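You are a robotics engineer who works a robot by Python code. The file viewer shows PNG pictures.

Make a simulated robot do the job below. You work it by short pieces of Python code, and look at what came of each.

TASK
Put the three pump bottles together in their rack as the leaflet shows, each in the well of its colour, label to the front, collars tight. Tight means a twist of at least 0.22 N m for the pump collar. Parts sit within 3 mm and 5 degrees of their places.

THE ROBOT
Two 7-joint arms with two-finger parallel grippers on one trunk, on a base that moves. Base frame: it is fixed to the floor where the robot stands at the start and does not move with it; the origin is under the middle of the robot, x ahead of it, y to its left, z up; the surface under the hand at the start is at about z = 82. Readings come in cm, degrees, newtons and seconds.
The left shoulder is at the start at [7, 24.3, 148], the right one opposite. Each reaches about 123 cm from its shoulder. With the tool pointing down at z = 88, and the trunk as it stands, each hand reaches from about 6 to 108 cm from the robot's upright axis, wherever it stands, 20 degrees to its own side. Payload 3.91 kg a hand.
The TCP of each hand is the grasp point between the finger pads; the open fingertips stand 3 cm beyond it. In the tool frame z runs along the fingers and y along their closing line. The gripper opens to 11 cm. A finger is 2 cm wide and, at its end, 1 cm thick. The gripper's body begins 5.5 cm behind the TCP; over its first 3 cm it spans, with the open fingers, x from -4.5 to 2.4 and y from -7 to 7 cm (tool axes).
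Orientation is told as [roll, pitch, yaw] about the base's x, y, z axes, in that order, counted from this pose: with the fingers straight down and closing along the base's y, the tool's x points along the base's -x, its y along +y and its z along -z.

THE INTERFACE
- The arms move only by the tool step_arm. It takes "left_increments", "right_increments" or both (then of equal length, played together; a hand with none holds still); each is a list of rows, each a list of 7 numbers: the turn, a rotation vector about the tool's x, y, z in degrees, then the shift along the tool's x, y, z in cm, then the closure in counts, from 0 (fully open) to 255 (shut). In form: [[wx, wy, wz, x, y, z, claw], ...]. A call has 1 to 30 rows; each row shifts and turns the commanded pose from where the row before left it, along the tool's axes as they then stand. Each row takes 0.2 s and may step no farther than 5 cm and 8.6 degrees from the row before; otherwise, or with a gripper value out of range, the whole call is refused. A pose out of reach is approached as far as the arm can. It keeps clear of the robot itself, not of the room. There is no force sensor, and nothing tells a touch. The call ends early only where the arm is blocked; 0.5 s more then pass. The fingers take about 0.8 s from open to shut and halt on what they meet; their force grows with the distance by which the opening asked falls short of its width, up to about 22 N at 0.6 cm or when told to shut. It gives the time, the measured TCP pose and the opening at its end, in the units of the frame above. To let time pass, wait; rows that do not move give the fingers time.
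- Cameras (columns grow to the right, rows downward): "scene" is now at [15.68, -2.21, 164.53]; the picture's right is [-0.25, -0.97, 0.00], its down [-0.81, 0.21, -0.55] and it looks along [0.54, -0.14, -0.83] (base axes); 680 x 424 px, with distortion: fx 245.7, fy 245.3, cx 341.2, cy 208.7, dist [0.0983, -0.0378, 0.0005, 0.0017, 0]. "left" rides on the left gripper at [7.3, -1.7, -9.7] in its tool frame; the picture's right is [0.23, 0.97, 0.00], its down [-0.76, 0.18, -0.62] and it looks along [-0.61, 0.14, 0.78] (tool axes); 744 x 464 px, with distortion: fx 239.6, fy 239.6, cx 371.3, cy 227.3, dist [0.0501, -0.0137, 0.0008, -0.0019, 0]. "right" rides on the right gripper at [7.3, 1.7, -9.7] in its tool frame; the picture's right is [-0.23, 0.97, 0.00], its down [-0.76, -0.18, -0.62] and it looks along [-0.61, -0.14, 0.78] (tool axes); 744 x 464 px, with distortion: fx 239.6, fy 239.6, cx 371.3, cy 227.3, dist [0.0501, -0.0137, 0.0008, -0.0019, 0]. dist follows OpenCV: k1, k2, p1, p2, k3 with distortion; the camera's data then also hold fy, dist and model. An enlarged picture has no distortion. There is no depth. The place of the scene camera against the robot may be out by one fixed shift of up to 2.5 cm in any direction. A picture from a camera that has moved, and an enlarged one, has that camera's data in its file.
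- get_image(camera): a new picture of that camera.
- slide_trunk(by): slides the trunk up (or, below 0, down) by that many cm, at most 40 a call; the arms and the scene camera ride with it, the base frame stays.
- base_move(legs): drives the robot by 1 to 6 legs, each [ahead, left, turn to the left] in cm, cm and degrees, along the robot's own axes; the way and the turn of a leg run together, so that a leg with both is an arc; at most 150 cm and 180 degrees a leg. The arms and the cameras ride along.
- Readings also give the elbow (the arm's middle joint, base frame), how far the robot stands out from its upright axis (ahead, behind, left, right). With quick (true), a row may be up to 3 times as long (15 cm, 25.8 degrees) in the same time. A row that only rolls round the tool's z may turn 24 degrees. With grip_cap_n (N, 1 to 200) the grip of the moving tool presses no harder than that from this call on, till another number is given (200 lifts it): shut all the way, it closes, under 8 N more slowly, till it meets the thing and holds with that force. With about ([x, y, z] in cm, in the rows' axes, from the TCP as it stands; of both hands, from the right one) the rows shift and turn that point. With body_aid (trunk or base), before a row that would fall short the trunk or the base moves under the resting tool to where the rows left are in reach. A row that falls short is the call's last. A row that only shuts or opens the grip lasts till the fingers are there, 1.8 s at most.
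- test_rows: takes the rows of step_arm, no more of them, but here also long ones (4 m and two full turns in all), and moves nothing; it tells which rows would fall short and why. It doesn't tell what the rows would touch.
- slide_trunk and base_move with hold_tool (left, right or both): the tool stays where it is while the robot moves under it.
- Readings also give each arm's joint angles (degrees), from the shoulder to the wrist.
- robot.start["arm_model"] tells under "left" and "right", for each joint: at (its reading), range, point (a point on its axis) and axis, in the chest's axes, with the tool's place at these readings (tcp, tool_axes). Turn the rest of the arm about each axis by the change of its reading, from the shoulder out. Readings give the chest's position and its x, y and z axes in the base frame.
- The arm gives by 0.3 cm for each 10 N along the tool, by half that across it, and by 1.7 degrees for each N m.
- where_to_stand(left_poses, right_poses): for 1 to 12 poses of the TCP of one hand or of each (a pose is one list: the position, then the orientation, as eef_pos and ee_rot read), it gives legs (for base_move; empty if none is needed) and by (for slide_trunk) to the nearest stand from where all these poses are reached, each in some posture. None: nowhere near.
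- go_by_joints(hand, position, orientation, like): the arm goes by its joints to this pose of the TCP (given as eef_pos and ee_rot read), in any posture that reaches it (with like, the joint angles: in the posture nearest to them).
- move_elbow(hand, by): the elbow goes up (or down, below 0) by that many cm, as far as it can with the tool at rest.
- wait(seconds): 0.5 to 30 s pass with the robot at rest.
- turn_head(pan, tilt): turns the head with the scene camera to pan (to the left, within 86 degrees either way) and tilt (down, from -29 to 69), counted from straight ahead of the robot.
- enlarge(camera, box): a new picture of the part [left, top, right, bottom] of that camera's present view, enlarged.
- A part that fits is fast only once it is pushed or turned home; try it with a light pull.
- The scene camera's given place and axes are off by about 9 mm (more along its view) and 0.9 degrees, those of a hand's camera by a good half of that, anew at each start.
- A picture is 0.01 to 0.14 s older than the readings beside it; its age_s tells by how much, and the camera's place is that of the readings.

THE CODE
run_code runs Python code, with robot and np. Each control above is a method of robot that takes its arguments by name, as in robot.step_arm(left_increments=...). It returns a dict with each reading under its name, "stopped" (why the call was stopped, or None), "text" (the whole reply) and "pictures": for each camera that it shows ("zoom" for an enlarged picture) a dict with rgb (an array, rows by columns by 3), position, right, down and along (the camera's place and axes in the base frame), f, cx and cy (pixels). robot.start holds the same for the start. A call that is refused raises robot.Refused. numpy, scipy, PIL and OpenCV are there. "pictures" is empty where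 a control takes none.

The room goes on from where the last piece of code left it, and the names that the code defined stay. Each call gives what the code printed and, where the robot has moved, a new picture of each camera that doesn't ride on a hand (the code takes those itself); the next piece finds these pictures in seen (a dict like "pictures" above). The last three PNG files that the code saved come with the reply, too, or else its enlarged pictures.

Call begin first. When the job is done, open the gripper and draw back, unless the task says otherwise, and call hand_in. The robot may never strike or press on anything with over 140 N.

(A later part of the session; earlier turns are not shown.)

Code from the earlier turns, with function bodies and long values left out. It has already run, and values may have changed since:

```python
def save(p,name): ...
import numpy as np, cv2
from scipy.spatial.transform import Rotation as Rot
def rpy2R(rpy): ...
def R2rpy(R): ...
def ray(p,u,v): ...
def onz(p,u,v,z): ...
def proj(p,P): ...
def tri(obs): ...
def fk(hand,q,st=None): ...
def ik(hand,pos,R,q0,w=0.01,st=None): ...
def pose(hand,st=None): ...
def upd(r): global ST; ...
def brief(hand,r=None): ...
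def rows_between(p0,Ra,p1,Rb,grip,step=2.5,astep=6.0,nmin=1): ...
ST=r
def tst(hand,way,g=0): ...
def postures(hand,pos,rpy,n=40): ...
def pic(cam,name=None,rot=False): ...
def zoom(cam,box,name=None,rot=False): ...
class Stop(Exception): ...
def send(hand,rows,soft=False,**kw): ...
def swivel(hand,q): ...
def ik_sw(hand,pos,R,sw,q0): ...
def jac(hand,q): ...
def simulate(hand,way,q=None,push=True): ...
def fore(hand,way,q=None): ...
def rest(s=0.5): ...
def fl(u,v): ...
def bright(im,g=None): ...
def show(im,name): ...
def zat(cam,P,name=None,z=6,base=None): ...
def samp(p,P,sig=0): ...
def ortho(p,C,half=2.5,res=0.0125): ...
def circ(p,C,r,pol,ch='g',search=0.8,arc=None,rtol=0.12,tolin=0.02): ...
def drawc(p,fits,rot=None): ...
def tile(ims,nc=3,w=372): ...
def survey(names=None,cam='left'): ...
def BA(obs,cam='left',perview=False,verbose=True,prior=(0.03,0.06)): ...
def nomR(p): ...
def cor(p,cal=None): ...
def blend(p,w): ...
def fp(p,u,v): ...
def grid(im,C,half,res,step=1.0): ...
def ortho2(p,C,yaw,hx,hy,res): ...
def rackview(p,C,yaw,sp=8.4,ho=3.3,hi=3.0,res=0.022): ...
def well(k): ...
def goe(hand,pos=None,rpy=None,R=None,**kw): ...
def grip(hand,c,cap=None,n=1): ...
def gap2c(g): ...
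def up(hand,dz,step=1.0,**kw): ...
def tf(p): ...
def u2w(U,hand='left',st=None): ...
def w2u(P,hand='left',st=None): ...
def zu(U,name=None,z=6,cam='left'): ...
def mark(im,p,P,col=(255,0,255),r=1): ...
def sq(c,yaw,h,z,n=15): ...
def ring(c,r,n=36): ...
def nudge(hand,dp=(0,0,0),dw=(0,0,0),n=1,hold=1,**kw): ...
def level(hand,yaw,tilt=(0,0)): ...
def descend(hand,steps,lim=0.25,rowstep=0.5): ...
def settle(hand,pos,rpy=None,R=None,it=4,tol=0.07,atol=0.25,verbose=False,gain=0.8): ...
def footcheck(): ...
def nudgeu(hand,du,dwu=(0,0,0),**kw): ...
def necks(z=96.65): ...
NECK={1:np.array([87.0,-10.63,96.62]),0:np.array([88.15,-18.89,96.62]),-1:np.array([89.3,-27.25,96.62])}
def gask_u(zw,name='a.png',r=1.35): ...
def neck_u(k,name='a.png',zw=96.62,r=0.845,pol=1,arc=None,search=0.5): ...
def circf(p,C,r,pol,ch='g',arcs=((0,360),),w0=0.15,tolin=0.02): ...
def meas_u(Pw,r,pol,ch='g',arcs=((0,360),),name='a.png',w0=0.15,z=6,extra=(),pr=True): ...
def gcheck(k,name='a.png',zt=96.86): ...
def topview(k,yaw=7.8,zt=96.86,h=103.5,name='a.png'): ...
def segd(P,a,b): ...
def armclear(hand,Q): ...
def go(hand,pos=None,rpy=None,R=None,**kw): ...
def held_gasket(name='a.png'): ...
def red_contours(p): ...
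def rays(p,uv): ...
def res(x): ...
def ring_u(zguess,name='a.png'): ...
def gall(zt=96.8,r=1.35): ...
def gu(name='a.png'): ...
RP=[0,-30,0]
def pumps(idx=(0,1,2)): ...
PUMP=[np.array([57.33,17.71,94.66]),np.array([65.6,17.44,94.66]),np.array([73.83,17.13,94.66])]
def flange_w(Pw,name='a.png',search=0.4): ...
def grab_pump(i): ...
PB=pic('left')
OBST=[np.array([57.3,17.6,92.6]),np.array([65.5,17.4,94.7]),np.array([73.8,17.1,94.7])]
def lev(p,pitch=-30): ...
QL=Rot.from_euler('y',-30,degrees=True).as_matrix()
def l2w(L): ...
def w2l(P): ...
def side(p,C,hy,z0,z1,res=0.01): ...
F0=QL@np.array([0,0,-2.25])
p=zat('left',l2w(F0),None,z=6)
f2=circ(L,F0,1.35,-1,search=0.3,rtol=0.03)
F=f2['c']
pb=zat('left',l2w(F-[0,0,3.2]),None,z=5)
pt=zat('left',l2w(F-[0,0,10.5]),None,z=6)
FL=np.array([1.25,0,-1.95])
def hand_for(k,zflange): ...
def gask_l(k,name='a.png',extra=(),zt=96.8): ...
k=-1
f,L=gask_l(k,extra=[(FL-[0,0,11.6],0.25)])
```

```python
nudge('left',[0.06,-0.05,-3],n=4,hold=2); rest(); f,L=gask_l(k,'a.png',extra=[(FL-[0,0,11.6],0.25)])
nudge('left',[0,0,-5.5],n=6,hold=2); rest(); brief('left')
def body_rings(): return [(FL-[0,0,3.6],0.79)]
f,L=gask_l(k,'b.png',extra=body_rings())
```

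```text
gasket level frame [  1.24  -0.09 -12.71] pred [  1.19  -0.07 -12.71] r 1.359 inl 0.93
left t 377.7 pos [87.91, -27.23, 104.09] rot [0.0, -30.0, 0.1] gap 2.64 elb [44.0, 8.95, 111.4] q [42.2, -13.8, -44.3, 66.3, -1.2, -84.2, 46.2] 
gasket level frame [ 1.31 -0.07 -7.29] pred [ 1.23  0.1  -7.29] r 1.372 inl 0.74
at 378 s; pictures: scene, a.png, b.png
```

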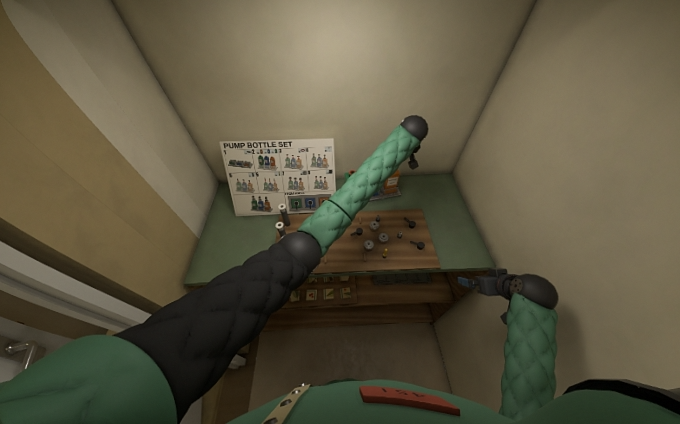

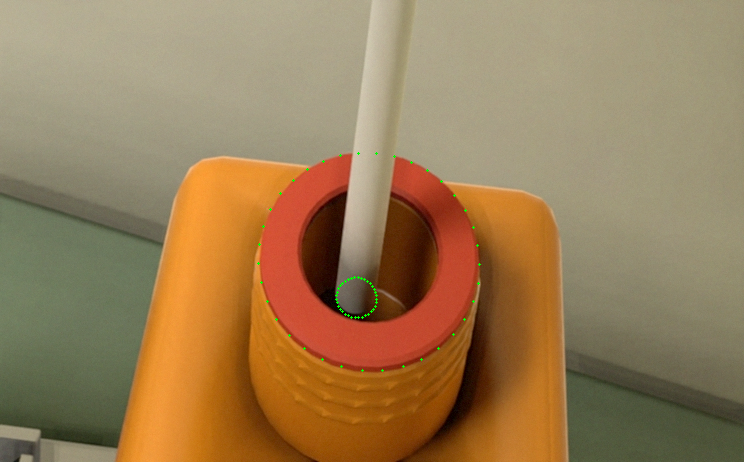

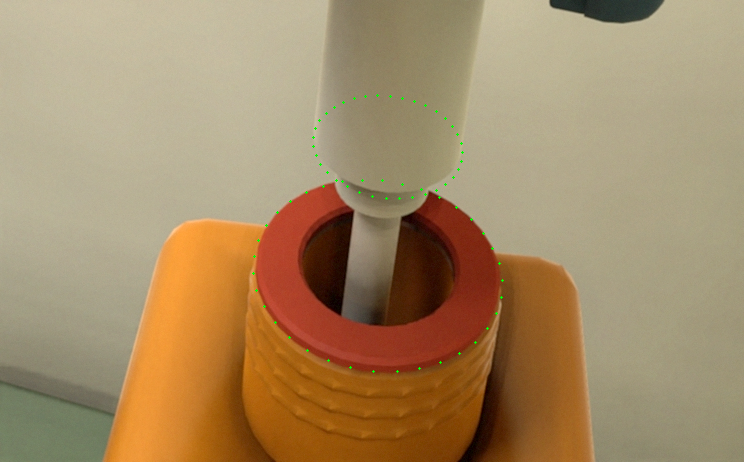

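```python
nudge('left',[0.04,-0.07,-1.2],n=3,hold=2); rest(); brief('left'); f,L=gask_l(k,'a.png',extra=body_rings(),zt=96.76)
```

```text
left t 379.3 pos [87.99, -27.17, 102.82] rot [0.0, -30.0, 0.1] gap 2.64 elb [43.5, 8.82, 111.2] q [41.9, -13.9, -44.4, 65.3, -1.5, -83.1, 46.4] 
gasket level frame [ 1.23  0.02 -6.06] pred [ 1.15  0.04 -6.06] r 1.362 inl 0.63
at 379 s; pictures: scene, a.png
```

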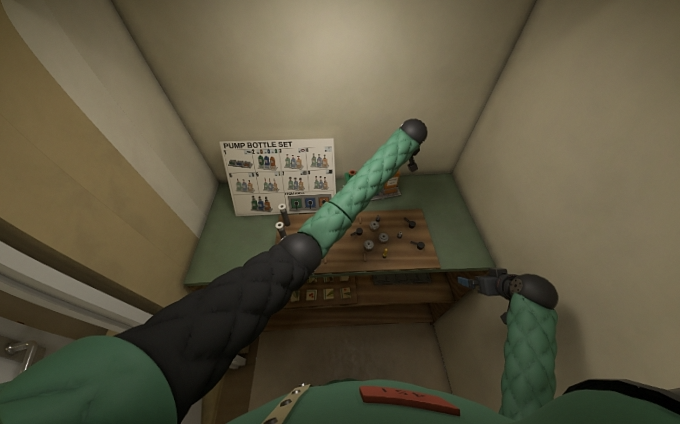

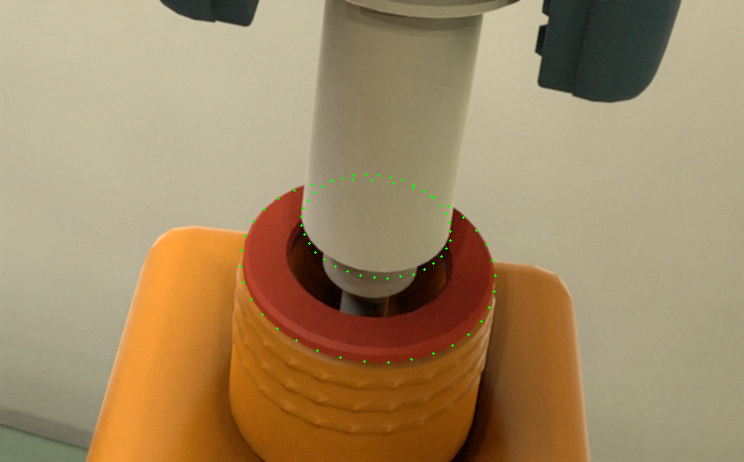

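```python
def flange_l(name=None):
    p=zat('left',l2w(FL-[0,0,1.2]),None,z=4.2); L=lev(p); f=circ(L,FL,0.568,1,search=0.4,rtol=0.04); print('   flange',f['c'],'r %.3f inl %.2f'%(f['r'],f['inl']))
    im=drawc(L,[(f['c'],f['r'])]); 
    if name: show(im,name)
    return f,im
ims=[]
for i in range(4):
    c=descend('left',[0.3],lim=0.25); f,im=flange_l(); ims.append(im)
    if c or abs(f['c'][0]-1.21)>0.15: break
show(tile(ims,2,600),'a.png')
```

```text
cmd z 102.52 [ 87.91 -27.28 102.57] [0.0, -30.0, 0.1] lag 0.05 2.64
   flange [ 1.21  0.   -1.95] r 0.572 inl 1.00
  cmd z 102.27 [ 87.88 -27.19 102.29] [0.0, -30.0, 0.1] lag 0.02 2.64
   flange [ 1.21  0.   -1.95] r 0.571 inl 1.00
  cmd z 101.99 [ 87.95 -27.23 102.08] [0.0, -30.0, 0.1] lag 0.09 2.64
   flange [ 1.21  0.   -1.95] r 0.571 inl 1.00
  cmd z 101.78 [ 87.96 -27.28 101.81] [0.0, -30.0, 0.1] lag 0.03 2.64
   flange [ 1.21  0.   -1.95] r 0.571 inl 1.00
at 382 s; pictures: scene, a.png
```

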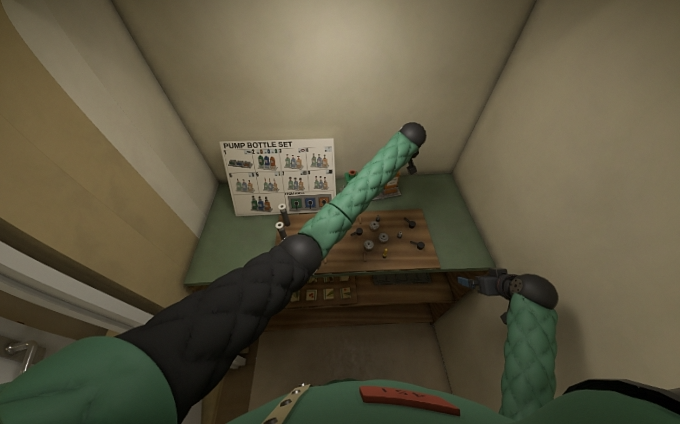

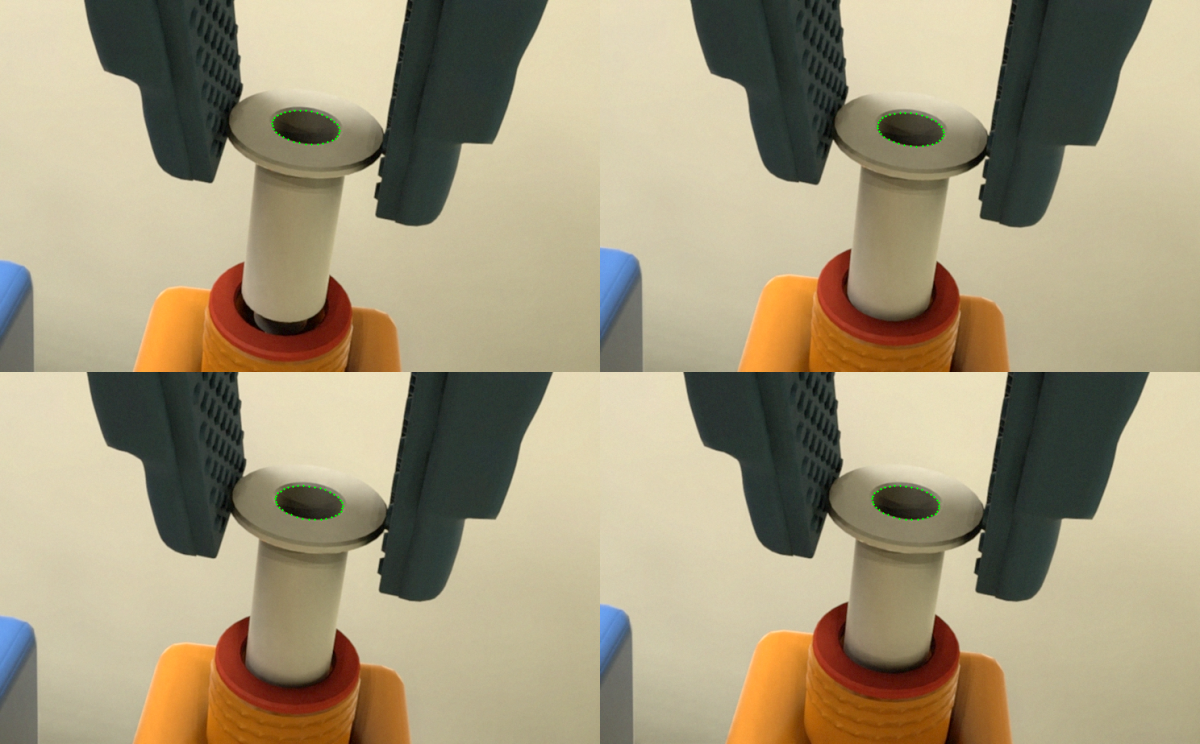

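```python
z=pose('left')[0][2]
descend('left',[0.9,z-0.9-99.95],lim=0.25); f,im=flange_l('a.png')
grip('left',gap2c(3.8)); rest(1.0); p=zat('left',np.r_[NECK[k][:2],97.0],'b.png',z=5)
```

```text
cmd z 100.91 [ 87.97 -27.24 100.75] [0.0, -30.0, 0.1] lag -0.16 2.64
  cmd z 99.95 [ 87.94 -27.23  99.86] [0.0, -30.0, 0.1] lag -0.09 2.64
   flange [ 1.21  0.   -1.95] r 0.571 inl 1.00
at 386 s; pictures: scene, a.png, b.png
```

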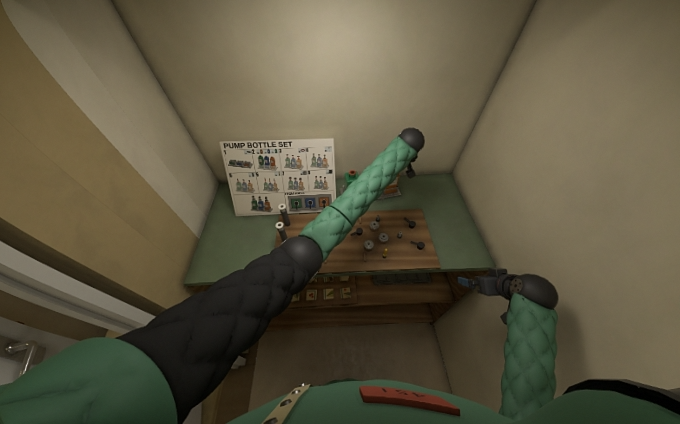

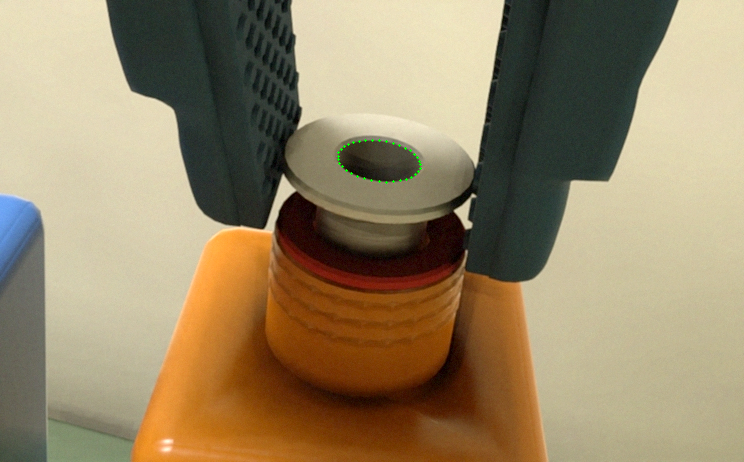

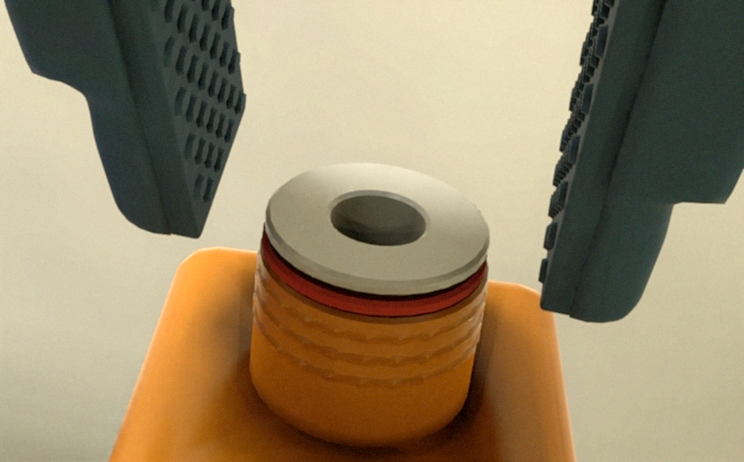

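```python
def to_left_side():
    goe('left',[76,-16,107],RP,quiet=True); goe('left',[64,-4,105],RP)
    sw=swivel('left',ST['left_joint angles']); print('swivel',sw)
    if sw<-11: upd(robot.move_elbow(hand='left',by=-12)); brief('left'); print(swivel('left',ST['left_joint angles']))
    goe('left',[62,10,104],RP)
up('left',4,step=1); to_left_side()
goe('left',[64,17.4,102],RP)
grab_pump(1); brief('left')
```

```text
left t 387.0 pos [87.92, -27.17, 103.82] rot [0.0, -30.0, 0.1] gap 3.82 elb [44.04, 8.92, 111.21] q [42.3, -13.8, -44.5, 65.9, -1.1, -84.0, 46.3] 
left t 391.0 pos [64.15, -4.02, 105.05] rot [0.0, -30.0, 0.1] gap 3.82 elb [27.32, 31.36, 98.4] q [19.4, 10.2, -44.2, 117.0, -0.3, -102.1, 45.1] 
swivel -23.216079900917794
left t 392.0 pos [64.1, -3.92, 105.03] rot [0.1, -29.8, 0.1] gap 3.82 elb [21.42, 23.97, 95.67] q [12.2, 1.8, -35.6, 117.0, -8.9, -101.1, 33.0] 
  !! left hand out of reach, approached as far as the arm can: row 1
-9.831771594204078
left t 394.2 pos [61.97, 10.12, 103.88] rot [0.0, -30.5, -0.4] gap 3.82 elb [15.43, 33.61, 95.26] q [5.8, 12.0, -25.9, 125.4, -0.6, -97.9, 27.9] 
left t 396.0 pos [64.09, 17.22, 102.01] rot [0.2, -29.8, 0.1] gap 3.82 elb [14.89, 38.32, 96.1] q [4.8, 16.5, -19.9, 123.4, 5.5, -94.0, 25.5] 
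left t 396.8 pos [64.44, 17.46, 99.07] rot [0.1, -29.8, 0.1] gap 3.82 elb [13.66, 38.22, 96.2] q [3.5, 16.7, -20.1, 120.9, 5.0, -90.4, 25.5] 
left t 397.9 pos [64.5, 17.45, 96.76] rot [-0.6, -30.1, -0.1] gap 3.82 elb [12.37, 38.65, 95.95] q [2.3, 16.8, -20.1, 119.1, 5.1, -86.9, 25.3] 
(array([-0.01,  0.04,  0.01]), array([ 0. ,  0. , -0.2]))
flange [65.68 17.47 94.66] r 0.567/0.88 1.307/0.59 hand frame [ 0.12  0.08 -2.37]
flange [65.63 17.44 94.66] r 0.566/0.87 1.302/0.69 hand frame [ 0.1  -0.02 -2.3 ]
left t 400.4 pos [64.38, 17.45, 96.6] rot [0.0, -30.0, 0.2] gap 3.82 elb [12.32, 38.64, 96.02] q [2.2, 16.8, -20.3, 119.1, 4.3, -87.0, 25.6]
at 400 s; pictures: scene, a.png
```

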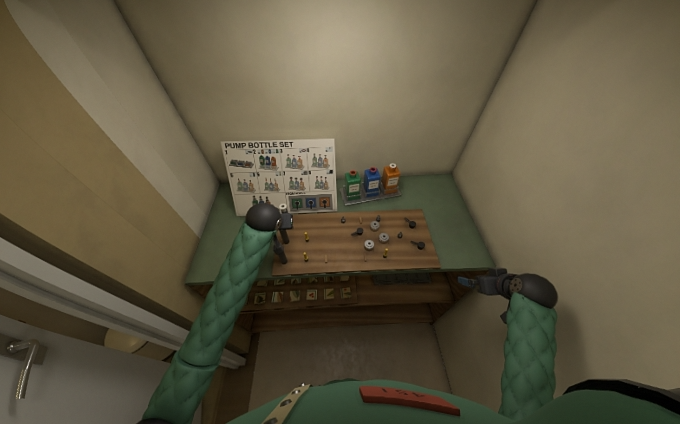

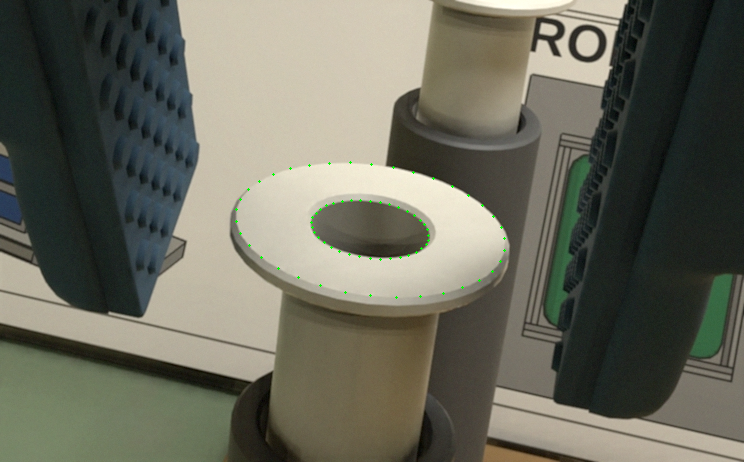

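```python
def pull_pump(i):
    g=grip('left',255,cap=10); rest(); print(g); assert 2.4<g<2.8
    nudge('left',[0,0,1.5],n=4); nudge('left',[0,0,3.5],n=5); nudge('left',[0,0,6.3],n=7); rest(); brief('left')
    zat('left',PUMP[i]+[0,0,-0.5],'c.png',z=4); OBST[i][2]=92.6
def meas_pump():
    global FL
    rest(); F0=np.array([1.21,0,-1.95]); p=zat('left',l2w(F0),None,z=6); L=lev(p)
    f=circ(L,F0,0.568,1,search=0.4,rtol=0.04); print('flange',f['c'],f['r'],f['inl'])
    F=f['c']; pb=zat('left',l2w(F-[0,0,3.2]),None,z=5); pt=zat('left',l2w(F-[0,0,10.5]),None,z=6)
    show(np.hstack([side(lev(pb),F,1.5,F[2]-6,F[2]-0.5,0.008),side(lev(pt),F,1.5,F[2]-13,F[2]-7.5,0.008)]),'b.png'); return F
pull_pump(1)
goe('left',[65,5,109],RP,step=2); goe('left',[72,-14,112],RP)
F=meas_pump()
```

```text
2.65
left t 407.0 pos [64.35, 17.49, 107.83] rot [0.0, -29.9, 0.1] gap 2.63 elb [18.0, 37.76, 97.01] q [8.5, 15.8, -18.9, 126.8, 6.9, -101.0, 24.9] 
left t 409.4 pos [64.96, 5.04, 109.22] rot [0.1, -30.3, -0.1] gap 2.63 elb [22.81, 29.56, 96.21] q [13.5, 7.8, -29.5, 123.2, -2.0, -104.6, 29.9] 
left t 411.7 pos [72.01, -13.97, 111.87] rot [-0.3, -30.1, 0.3] gap 2.63 elb [31.97, 15.14, 100.77] q [24.8, -7.2, -37.9, 104.9, -9.2, -104.6, 35.5] 
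flange [ 1.19 -0.01 -1.95] 0.5620051565799224 0.9111111111111111
at 412 s; pictures: scene, c.png, b.png
```

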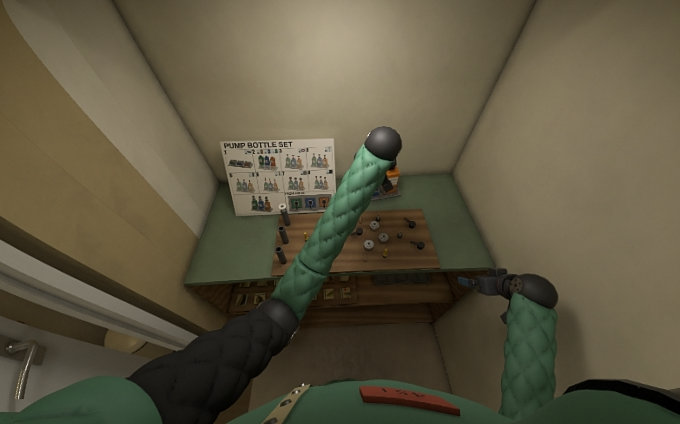

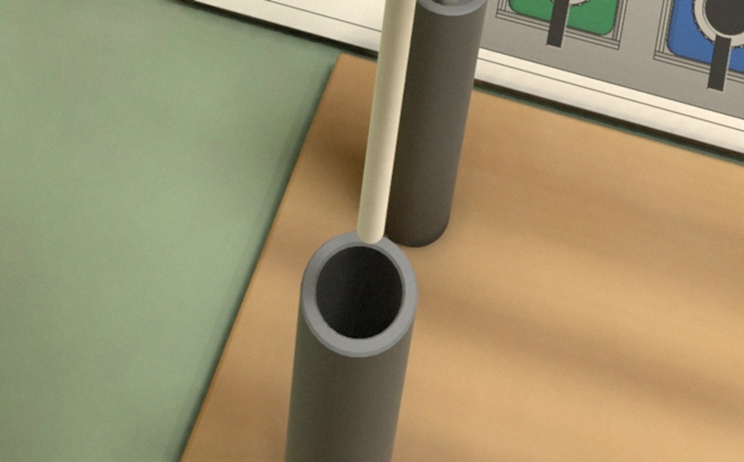

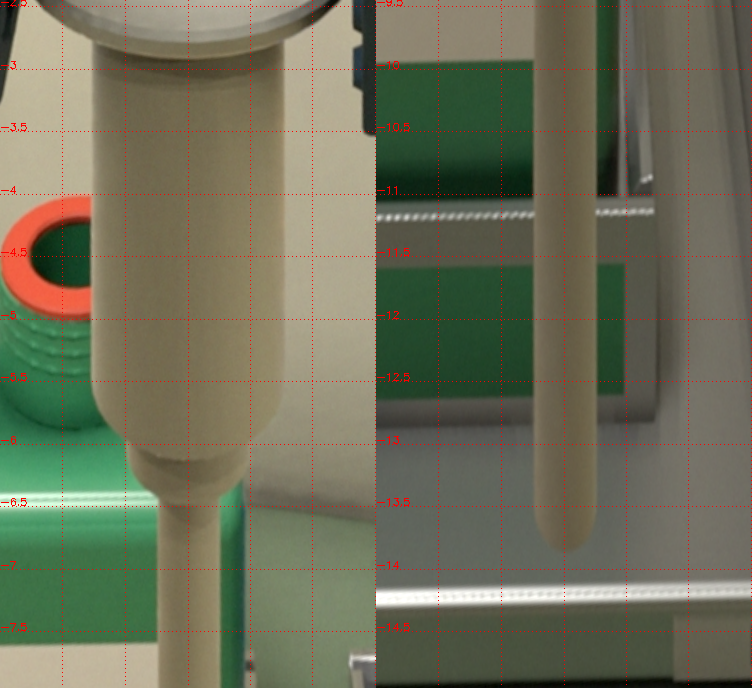

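```python
FL=np.array([1.40,-0.01,-2.05]); k=0
def lower_pump(k):
    goe('left',hand_for(k,110.5),RP); rest()
    f,L=gask_l(k,'c.png',extra=[(FL-[0,0,11.6],0.25)],zt=96.76); e=f['c']-FL; assert np.abs(e[:2]).max()<0.5
    nudge('left',[e[0]*.8,e[1]*.8,-3],n=4,hold=2); rest(); f,L=gask_l(k,'b.png',extra=[(FL-[0,0,11.6],0.25)],zt=96.76); e=f['c']-FL
    nudge('left',[e[0]*.6,e[1]*.6,-5.5],n=6,hold=2); rest(); f,L=gask_l(k,'a.png',extra=body_rings(),zt=96.76); e=f['c']-FL
    dz=pose('left')[0][2]+FL[2]-3.6-97.3
    nudge('left',[e[0]*.7,e[1]*.7,-dz],n=3,hold=2); rest(); f,L=gask_l(k,'a.png',extra=body_rings(),zt=96.76); brief('left')
lower_pump(k)
```

```text
left t 414.1 pos [86.78, -18.76, 112.5] rot [-0.1, -30.1, -0.2] gap 2.63 elb [41.58, 10.6, 108.74] q [37.6, -12.7, -33.6, 81.7, -6.1, -94.6, 34.5] 
gasket level frame [  1.38  -0.03 -15.65] pred [  1.33  -0.16 -15.65] r 1.363 inl 0.93
gasket level frame [  1.51   0.   -12.68] pred [  1.43   0.01 -12.68] r 1.370 inl 0.84
gasket level frame [ 1.38  0.01 -7.19] pred [ 1.42  0.07 -7.19] r 1.365 inl 0.67
gasket level frame [ 1.4   0.02 -6.32] pred [ 1.36 -0.   -6.32] r 1.373 inl 0.66
left t 420.8 pos [86.76, -18.86, 103.08] rot [-0.1, -29.8, -0.3] gap 2.63 elb [38.92, 11.01, 106.12] q [33.8, -11.9, -34.5, 76.5, -7.5, -86.0, 35.9]
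at 421 s; pictures: scene, c.png, b.png, a.png
```

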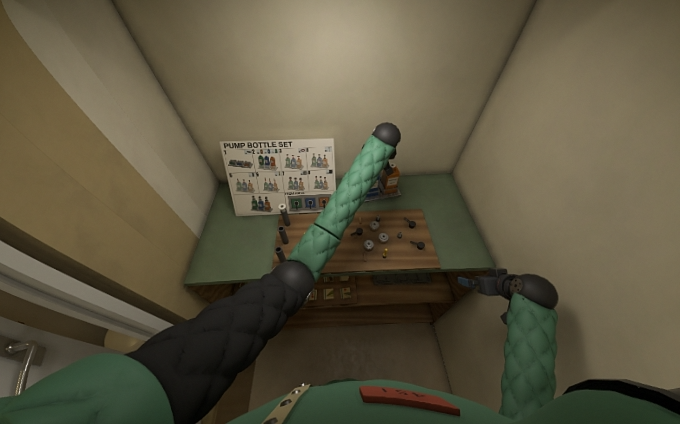

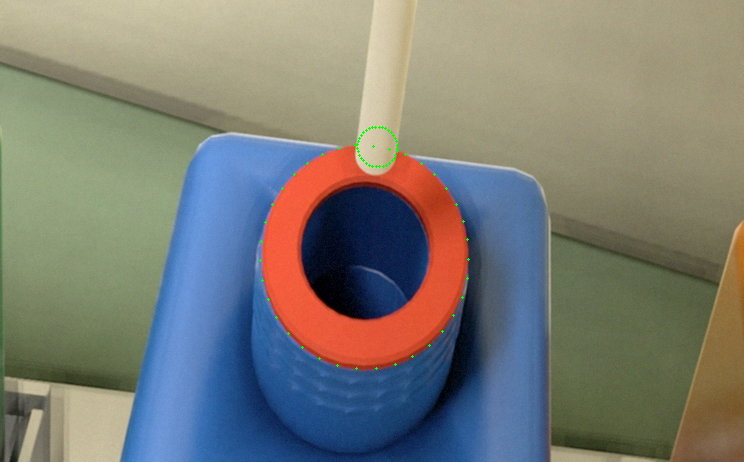

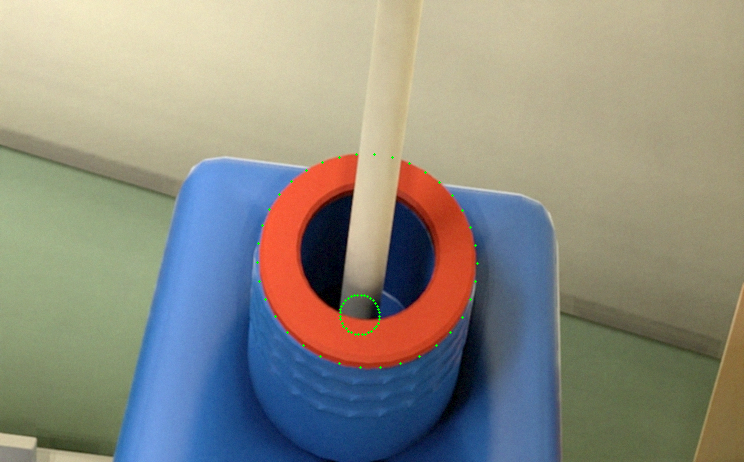

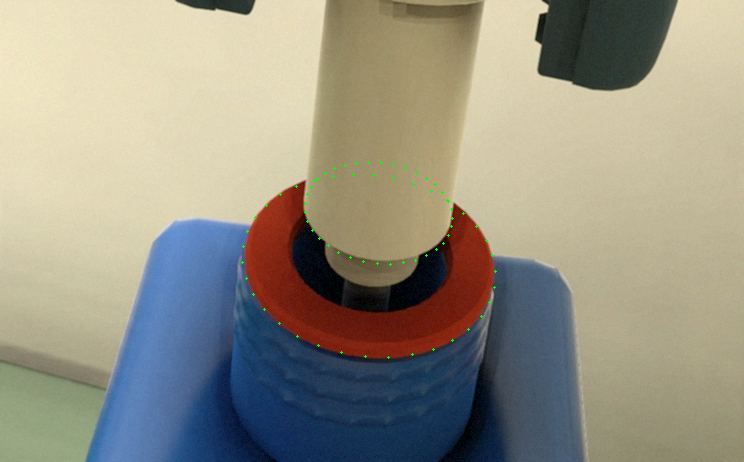

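```python
def seat_pump(k):
    ims=[]; f0,_=flange_l(); x0=f0['c'][0]
    for i in range(4):
        c=descend('left',[0.3],lim=0.25); f,im=flange_l(); ims.append(im)
        if c or abs(f['c'][0]-x0)>0.1:
            show(tile(ims,2,600),'a.png'); print('RESISTANCE'); return False
    z=pose('left')[0][2]
    c=descend('left',[0.9,z-0.9-99.95],lim=0.25); f,im=flange_l(); ims.append(im); show(tile(ims[1:],2,600),'a.png')
    if c: print('RESISTANCE'); return False
    grip('left',gap2c(3.8)); rest(1.0); p=zat('left',np.r_[NECK[k][:2],97.0],'b.png',z=5); return True
print(seat_pump(0))
```

```text
flange [ 1.37  0.01 -2.05] r 0.569 inl 0.96
  cmd z 102.78 [ 86.7  -18.83 102.75] [-0.1, -29.8, -0.3] lag -0.03 2.63
   flange [ 1.37  0.01 -2.05] r 0.568 inl 0.96
  cmd z 102.45 [ 86.76 -18.85 102.55] [-0.1, -29.8, -0.3] lag 0.10 2.63
   flange [ 1.37  0.01 -2.05] r 0.569 inl 1.00
  cmd z 102.25 [ 86.84 -18.83 102.19] [-0.1, -29.8, -0.3] lag -0.06 2.63
   flange [ 1.37  0.01 -2.05] r 0.569 inl 0.93
  cmd z 101.89 [ 86.82 -18.91 102.11] [-0.1, -29.8, -0.3] lag 0.22 2.63
   flange [ 1.37  0.01 -2.05] r 0.569 inl 0.94
  cmd z 101.21 [ 86.81 -18.83 100.87] [-0.1, -30.0, -0.1] lag -0.34 2.63
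  cmd z 99.95 [ 86.75 -19.    99.76] [-0.1, -30.0, -0.2] lag -0.19 2.63
   flange [ 1.37  0.01 -2.05] r 0.570 inl 0.97
True
at 428 s; pictures: scene, a.png, b.png
```

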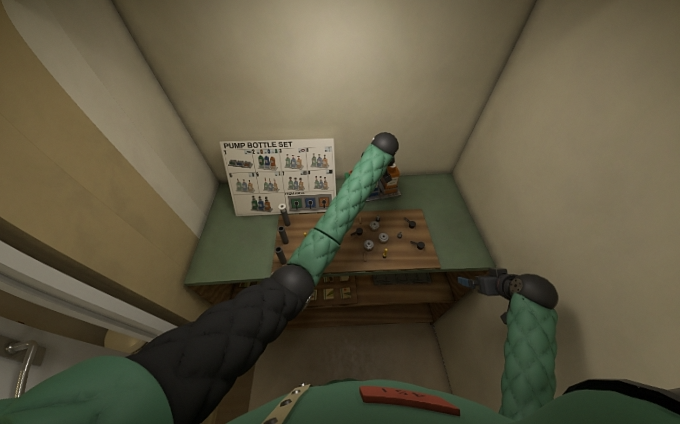

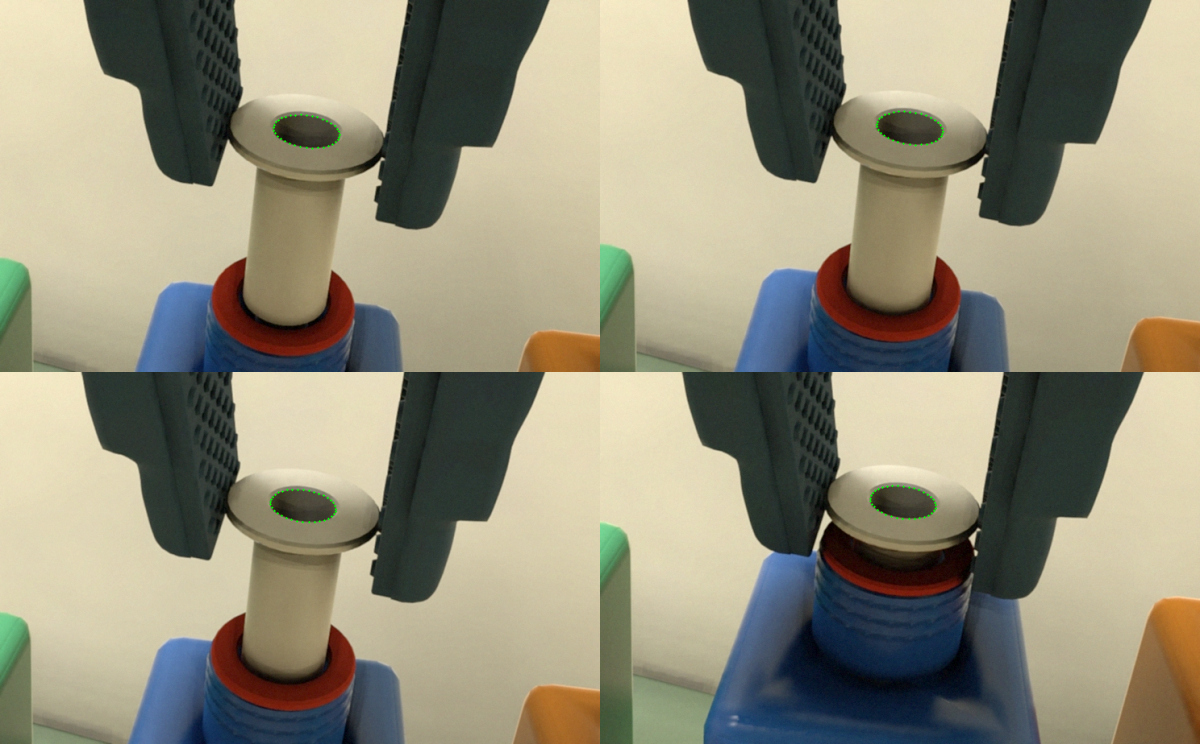

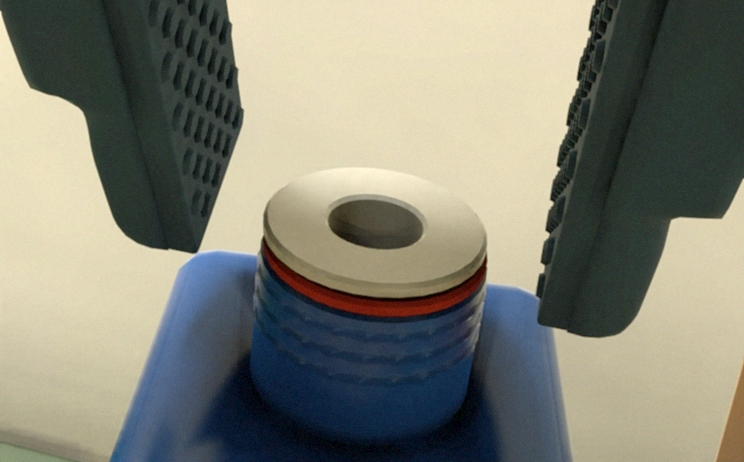

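```python
up('left',4,step=1); to_left_side()
goe('left',[72,17.1,102],RP)
grab_pump(2); brief('left')
```

```text
left t 428.8 pos [86.7, -18.88, 103.59] rot [-0.1, -30.0, -0.3] gap 3.83 elb [39.18, 11.26, 106.47] q [34.1, -11.7, -34.8, 76.9, -7.1, -86.7, 36.0] 
left t 432.2 pos [63.88, -3.78, 104.87] rot [-0.2, -30.0, 0.2] gap 3.83 elb [21.74, 24.82, 95.8] q [12.5, 2.8, -36.5, 117.2, -8.3, -101.0, 34.3] 
swivel -11.037986897116692
left t 433.2 pos [63.91, -3.69, 104.88] rot [-0.2, -30.0, 0.2] gap 3.83 elb [18.97, 21.0, 95.27] q [9.6, -1.5, -32.7, 117.2, -12.2, -100.0, 28.6] 
  !! left hand out of reach, approached as far as the arm can: row 1
-4.693677173303271
left t 435.4 pos [62.07, 9.85, 103.92] rot [-0.2, -30.0, 0.2] gap 3.83 elb [14.26, 29.71, 94.48] q [4.2, 7.4, -22.8, 125.2, -3.6, -98.3, 23.3] 
left t 437.0 pos [72.15, 17.21, 102.21] rot [0.4, -29.9, -0.1] gap 3.83 elb [20.82, 33.13, 96.29] q [10.7, 10.2, -15.9, 114.3, 3.7, -92.9, 18.5] 
left t 438.0 pos [72.46, 17.07, 99.14] rot [-0.1, -29.7, -0.3] gap 3.83 elb [19.34, 32.79, 95.99] q [9.7, 10.2, -16.0, 111.7, 4.0, -89.3, 18.3] 
left t 439.8 pos [72.68, 17.01, 96.54] rot [-0.2, -30.3, 0.1] gap 3.83 elb [18.32, 32.84, 95.81] q [8.6, 10.1, -16.2, 109.7, 3.1, -85.9, 18.8] 
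(array([0.  , 0.04, 0.16]), array([0.17, 0.3 , 0.  ]))
flange [73.76 17.12 94.66] r 0.559/1.00 1.286/0.82 hand frame [ 0.04  0.04 -2.12]
flange [73.94 17.14 94.66] r 0.567/0.99 1.303/0.82 hand frame [ 0.13 -0.01 -2.44]
left t 442.2 pos [72.66, 17.16, 96.76] rot [-0.2, -30.3, 0.1] gap 3.83 elb [18.4, 32.64, 95.56] q [8.5, 10.2, -16.1, 110.0, 3.2, -86.2, 18.7]
at 442 s; pictures: scene, a.png
```

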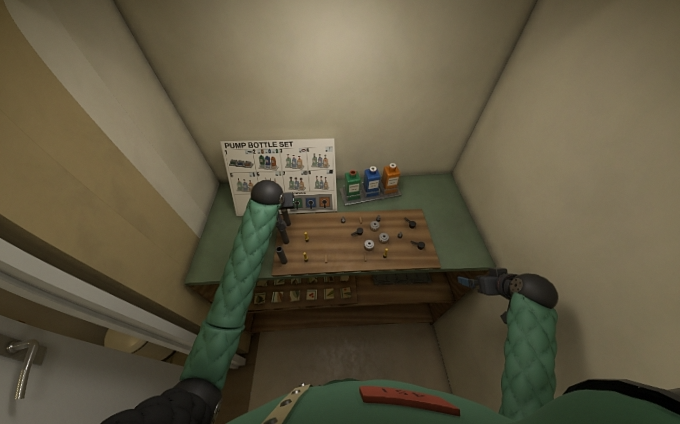

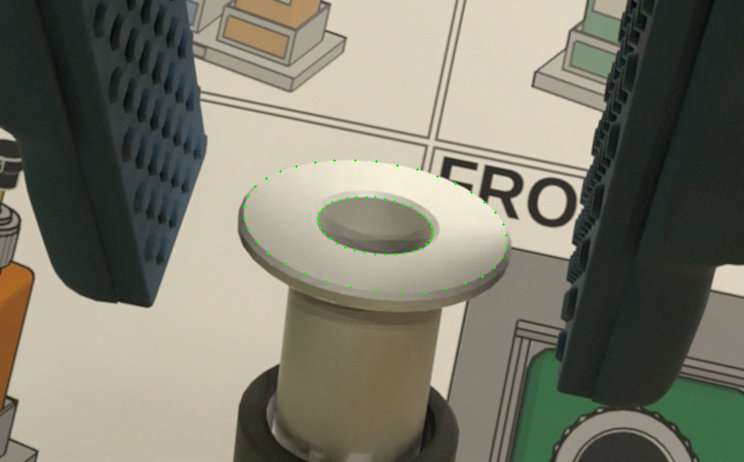

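```python
pull_pump(2)
goe('left',[72,5,109],RP,step=2); goe('left',[74,-10,112],RP)
F=meas_pump()
```

```text
2.66
left t 449.0 pos [72.7, 17.08, 108.05] rot [0.0, -30.0, 0.2] gap 2.63 elb [23.94, 32.46, 97.14] q [14.5, 9.5, -15.2, 117.1, 4.8, -99.4, 18.1] 
left t 451.5 pos [71.97, 5.07, 109.05] rot [0.0, -30.0, 0.1] gap 2.63 elb [26.35, 25.01, 97.25] q [17.0, 2.7, -24.3, 115.0, -3.1, -101.8, 23.8] 
left t 453.3 pos [74.03, -10.17, 112.05] rot [0.2, -29.9, -0.5] gap 2.63 elb [31.12, 14.81, 100.35] q [23.3, -7.9, -32.2, 105.4, -10.5, -103.6, 28.8] 
flange [ 1.12 -0.03 -1.95] 0.5557092978842514 0.9777777777777777
at 454 s; pictures: scene, c.png, b.png
```

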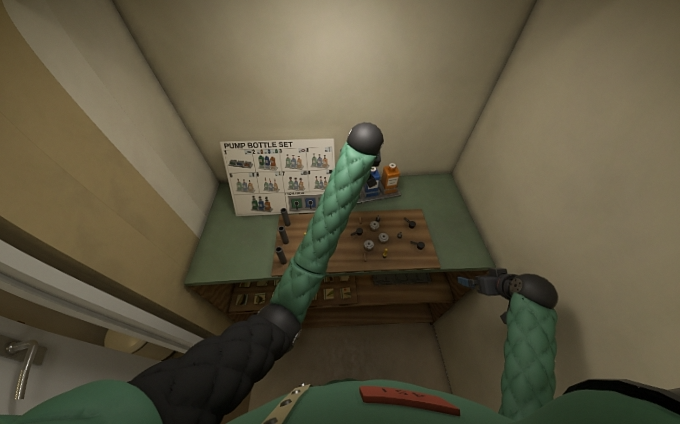

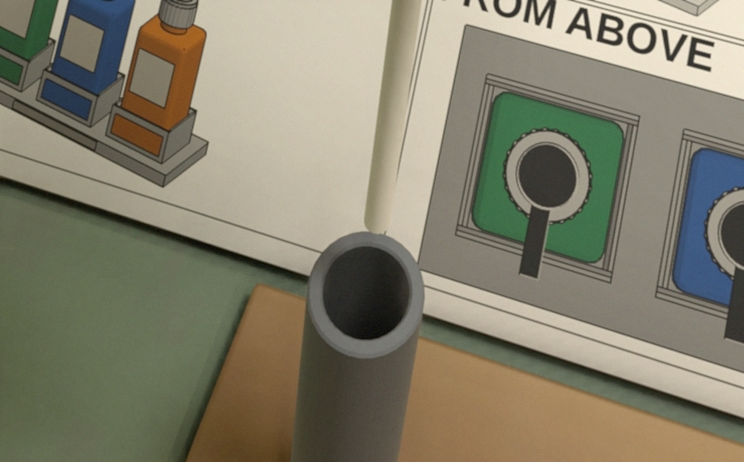

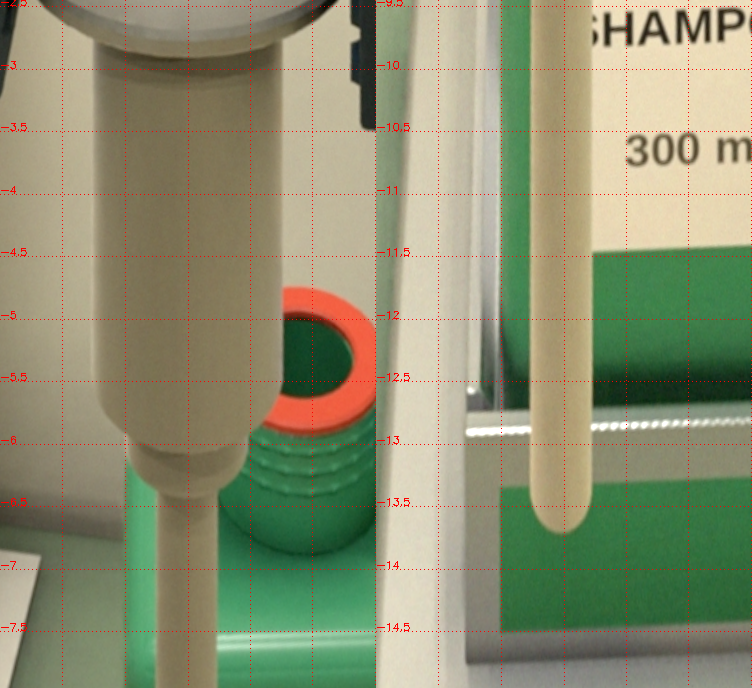

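```python
FL=np.array([1.51,0.0,-2.15]); k=1
lower_pump(k)
```

```text
left t 455.3 pos [85.25, -10.55, 112.61] rot [-0.3, -30.0, 0.4] gap 2.63 elb [38.23, 13.29, 105.09] q [32.6, -9.9, -27.8, 90.6, -7.6, -97.1, 27.9] 
gasket level frame [  1.73   0.1  -15.84] pred [  1.79   0.02 -15.84] r 1.367 inl 0.88
gasket level frame [  1.57  -0.06 -12.79] pred [  1.57  -0.14 -12.79] r 1.372 inl 0.82
gasket level frame [ 1.44 -0.09 -7.26] pred [ 1.41 -0.17 -7.26] r 1.378 inl 0.70
gasket level frame [ 1.47 -0.12 -6.33] pred [ 1.46 -0.16 -6.33] r 1.366 inl 0.58
left t 461.5 pos [85.58, -10.43, 103.09] rot [-0.3, -30.0, 0.3] gap 2.63 elb [35.59, 14.91, 102.94] q [28.7, -8.4, -28.8, 85.5, -8.0, -88.0, 29.6]
at 462 s; pictures: scene, c.png, b.png, a.png
```

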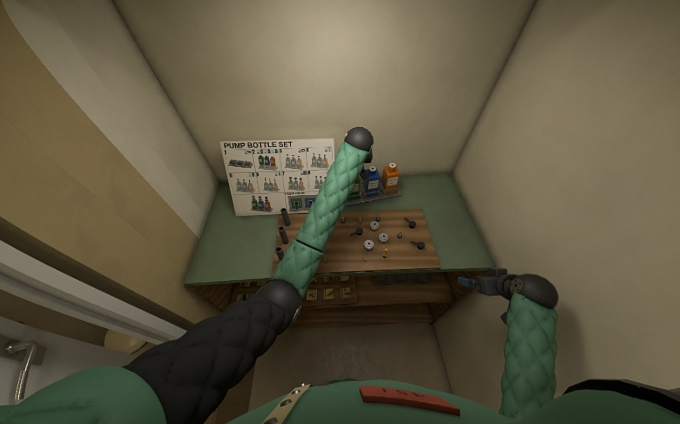

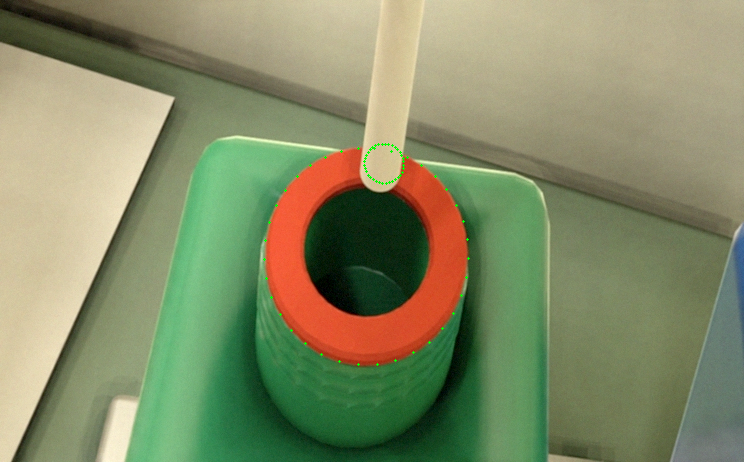

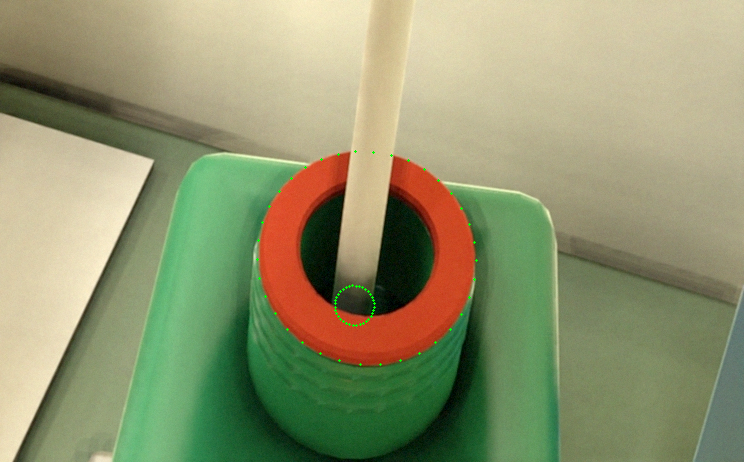

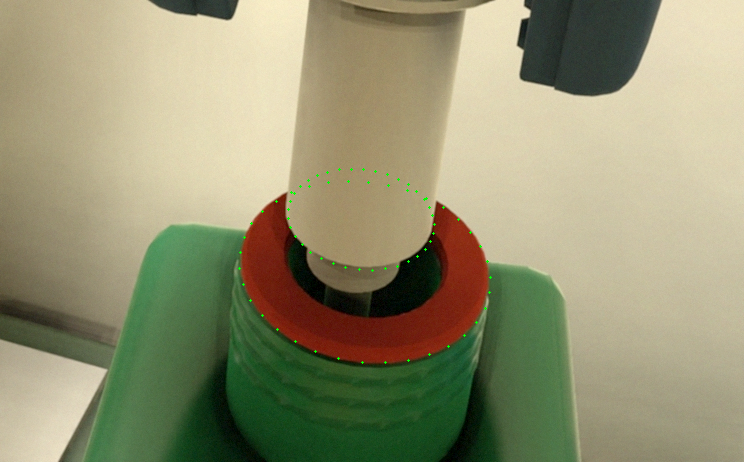

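```python
for i in range(4):
    e=f['c']-FL if i else np.array([-0.04,-0.12,0])
    if i and abs(e[1])<0.05 and abs(e[0])<0.1: break
    nudge('left',[e[0]*.7,e[1]*.8,0]); rest(); f,L=gask_l(k,'c.png',extra=body_rings(),zt=96.76)
print(seat_pump(1))
```

```text
gasket level frame [ 1.6  -0.03 -6.3 ] pred [ 1.62 -0.14 -6.3 ] r 1.372 inl 0.63
   flange [ 1.49  0.01 -2.15] r 0.571 inl 0.98
  cmd z 102.76 [ 85.62 -10.53 102.65] [-0.3, -30.1, 0.4] lag -0.11 2.63
   flange [ 1.49  0.01 -2.15] r 0.572 inl 0.98
  cmd z 102.35 [ 85.67 -10.51 102.38] [-0.3, -30.1, 0.4] lag 0.03 2.63
   flange [ 1.48  0.01 -2.15] r 0.571 inl 0.96
  cmd z 102.08 [ 85.56 -10.41 102.2 ] [-0.3, -30.1, 0.4] lag 0.12 2.63
   flange [ 1.49  0.01 -2.15] r 0.571 inl 0.96
  cmd z 101.90 [ 85.58 -10.5  101.9 ] [-0.3, -30.1, 0.4] lag 0.00 2.63
   flange [ 1.49  0.01 -2.15] r 0.571 inl 0.98
  cmd z 101.00 [ 85.53 -10.52 100.94] [-0.3, -30.1, 0.4] lag -0.06 2.63
  cmd z 99.95 [ 85.52 -10.4   99.97] [-0.3, -30.1, 0.4] lag 0.02 2.63
   flange [ 1.48  0.01 -2.15] r 0.571 inl 0.97
True
at 469 s; pictures: scene, c.png, a.png, b.png
```

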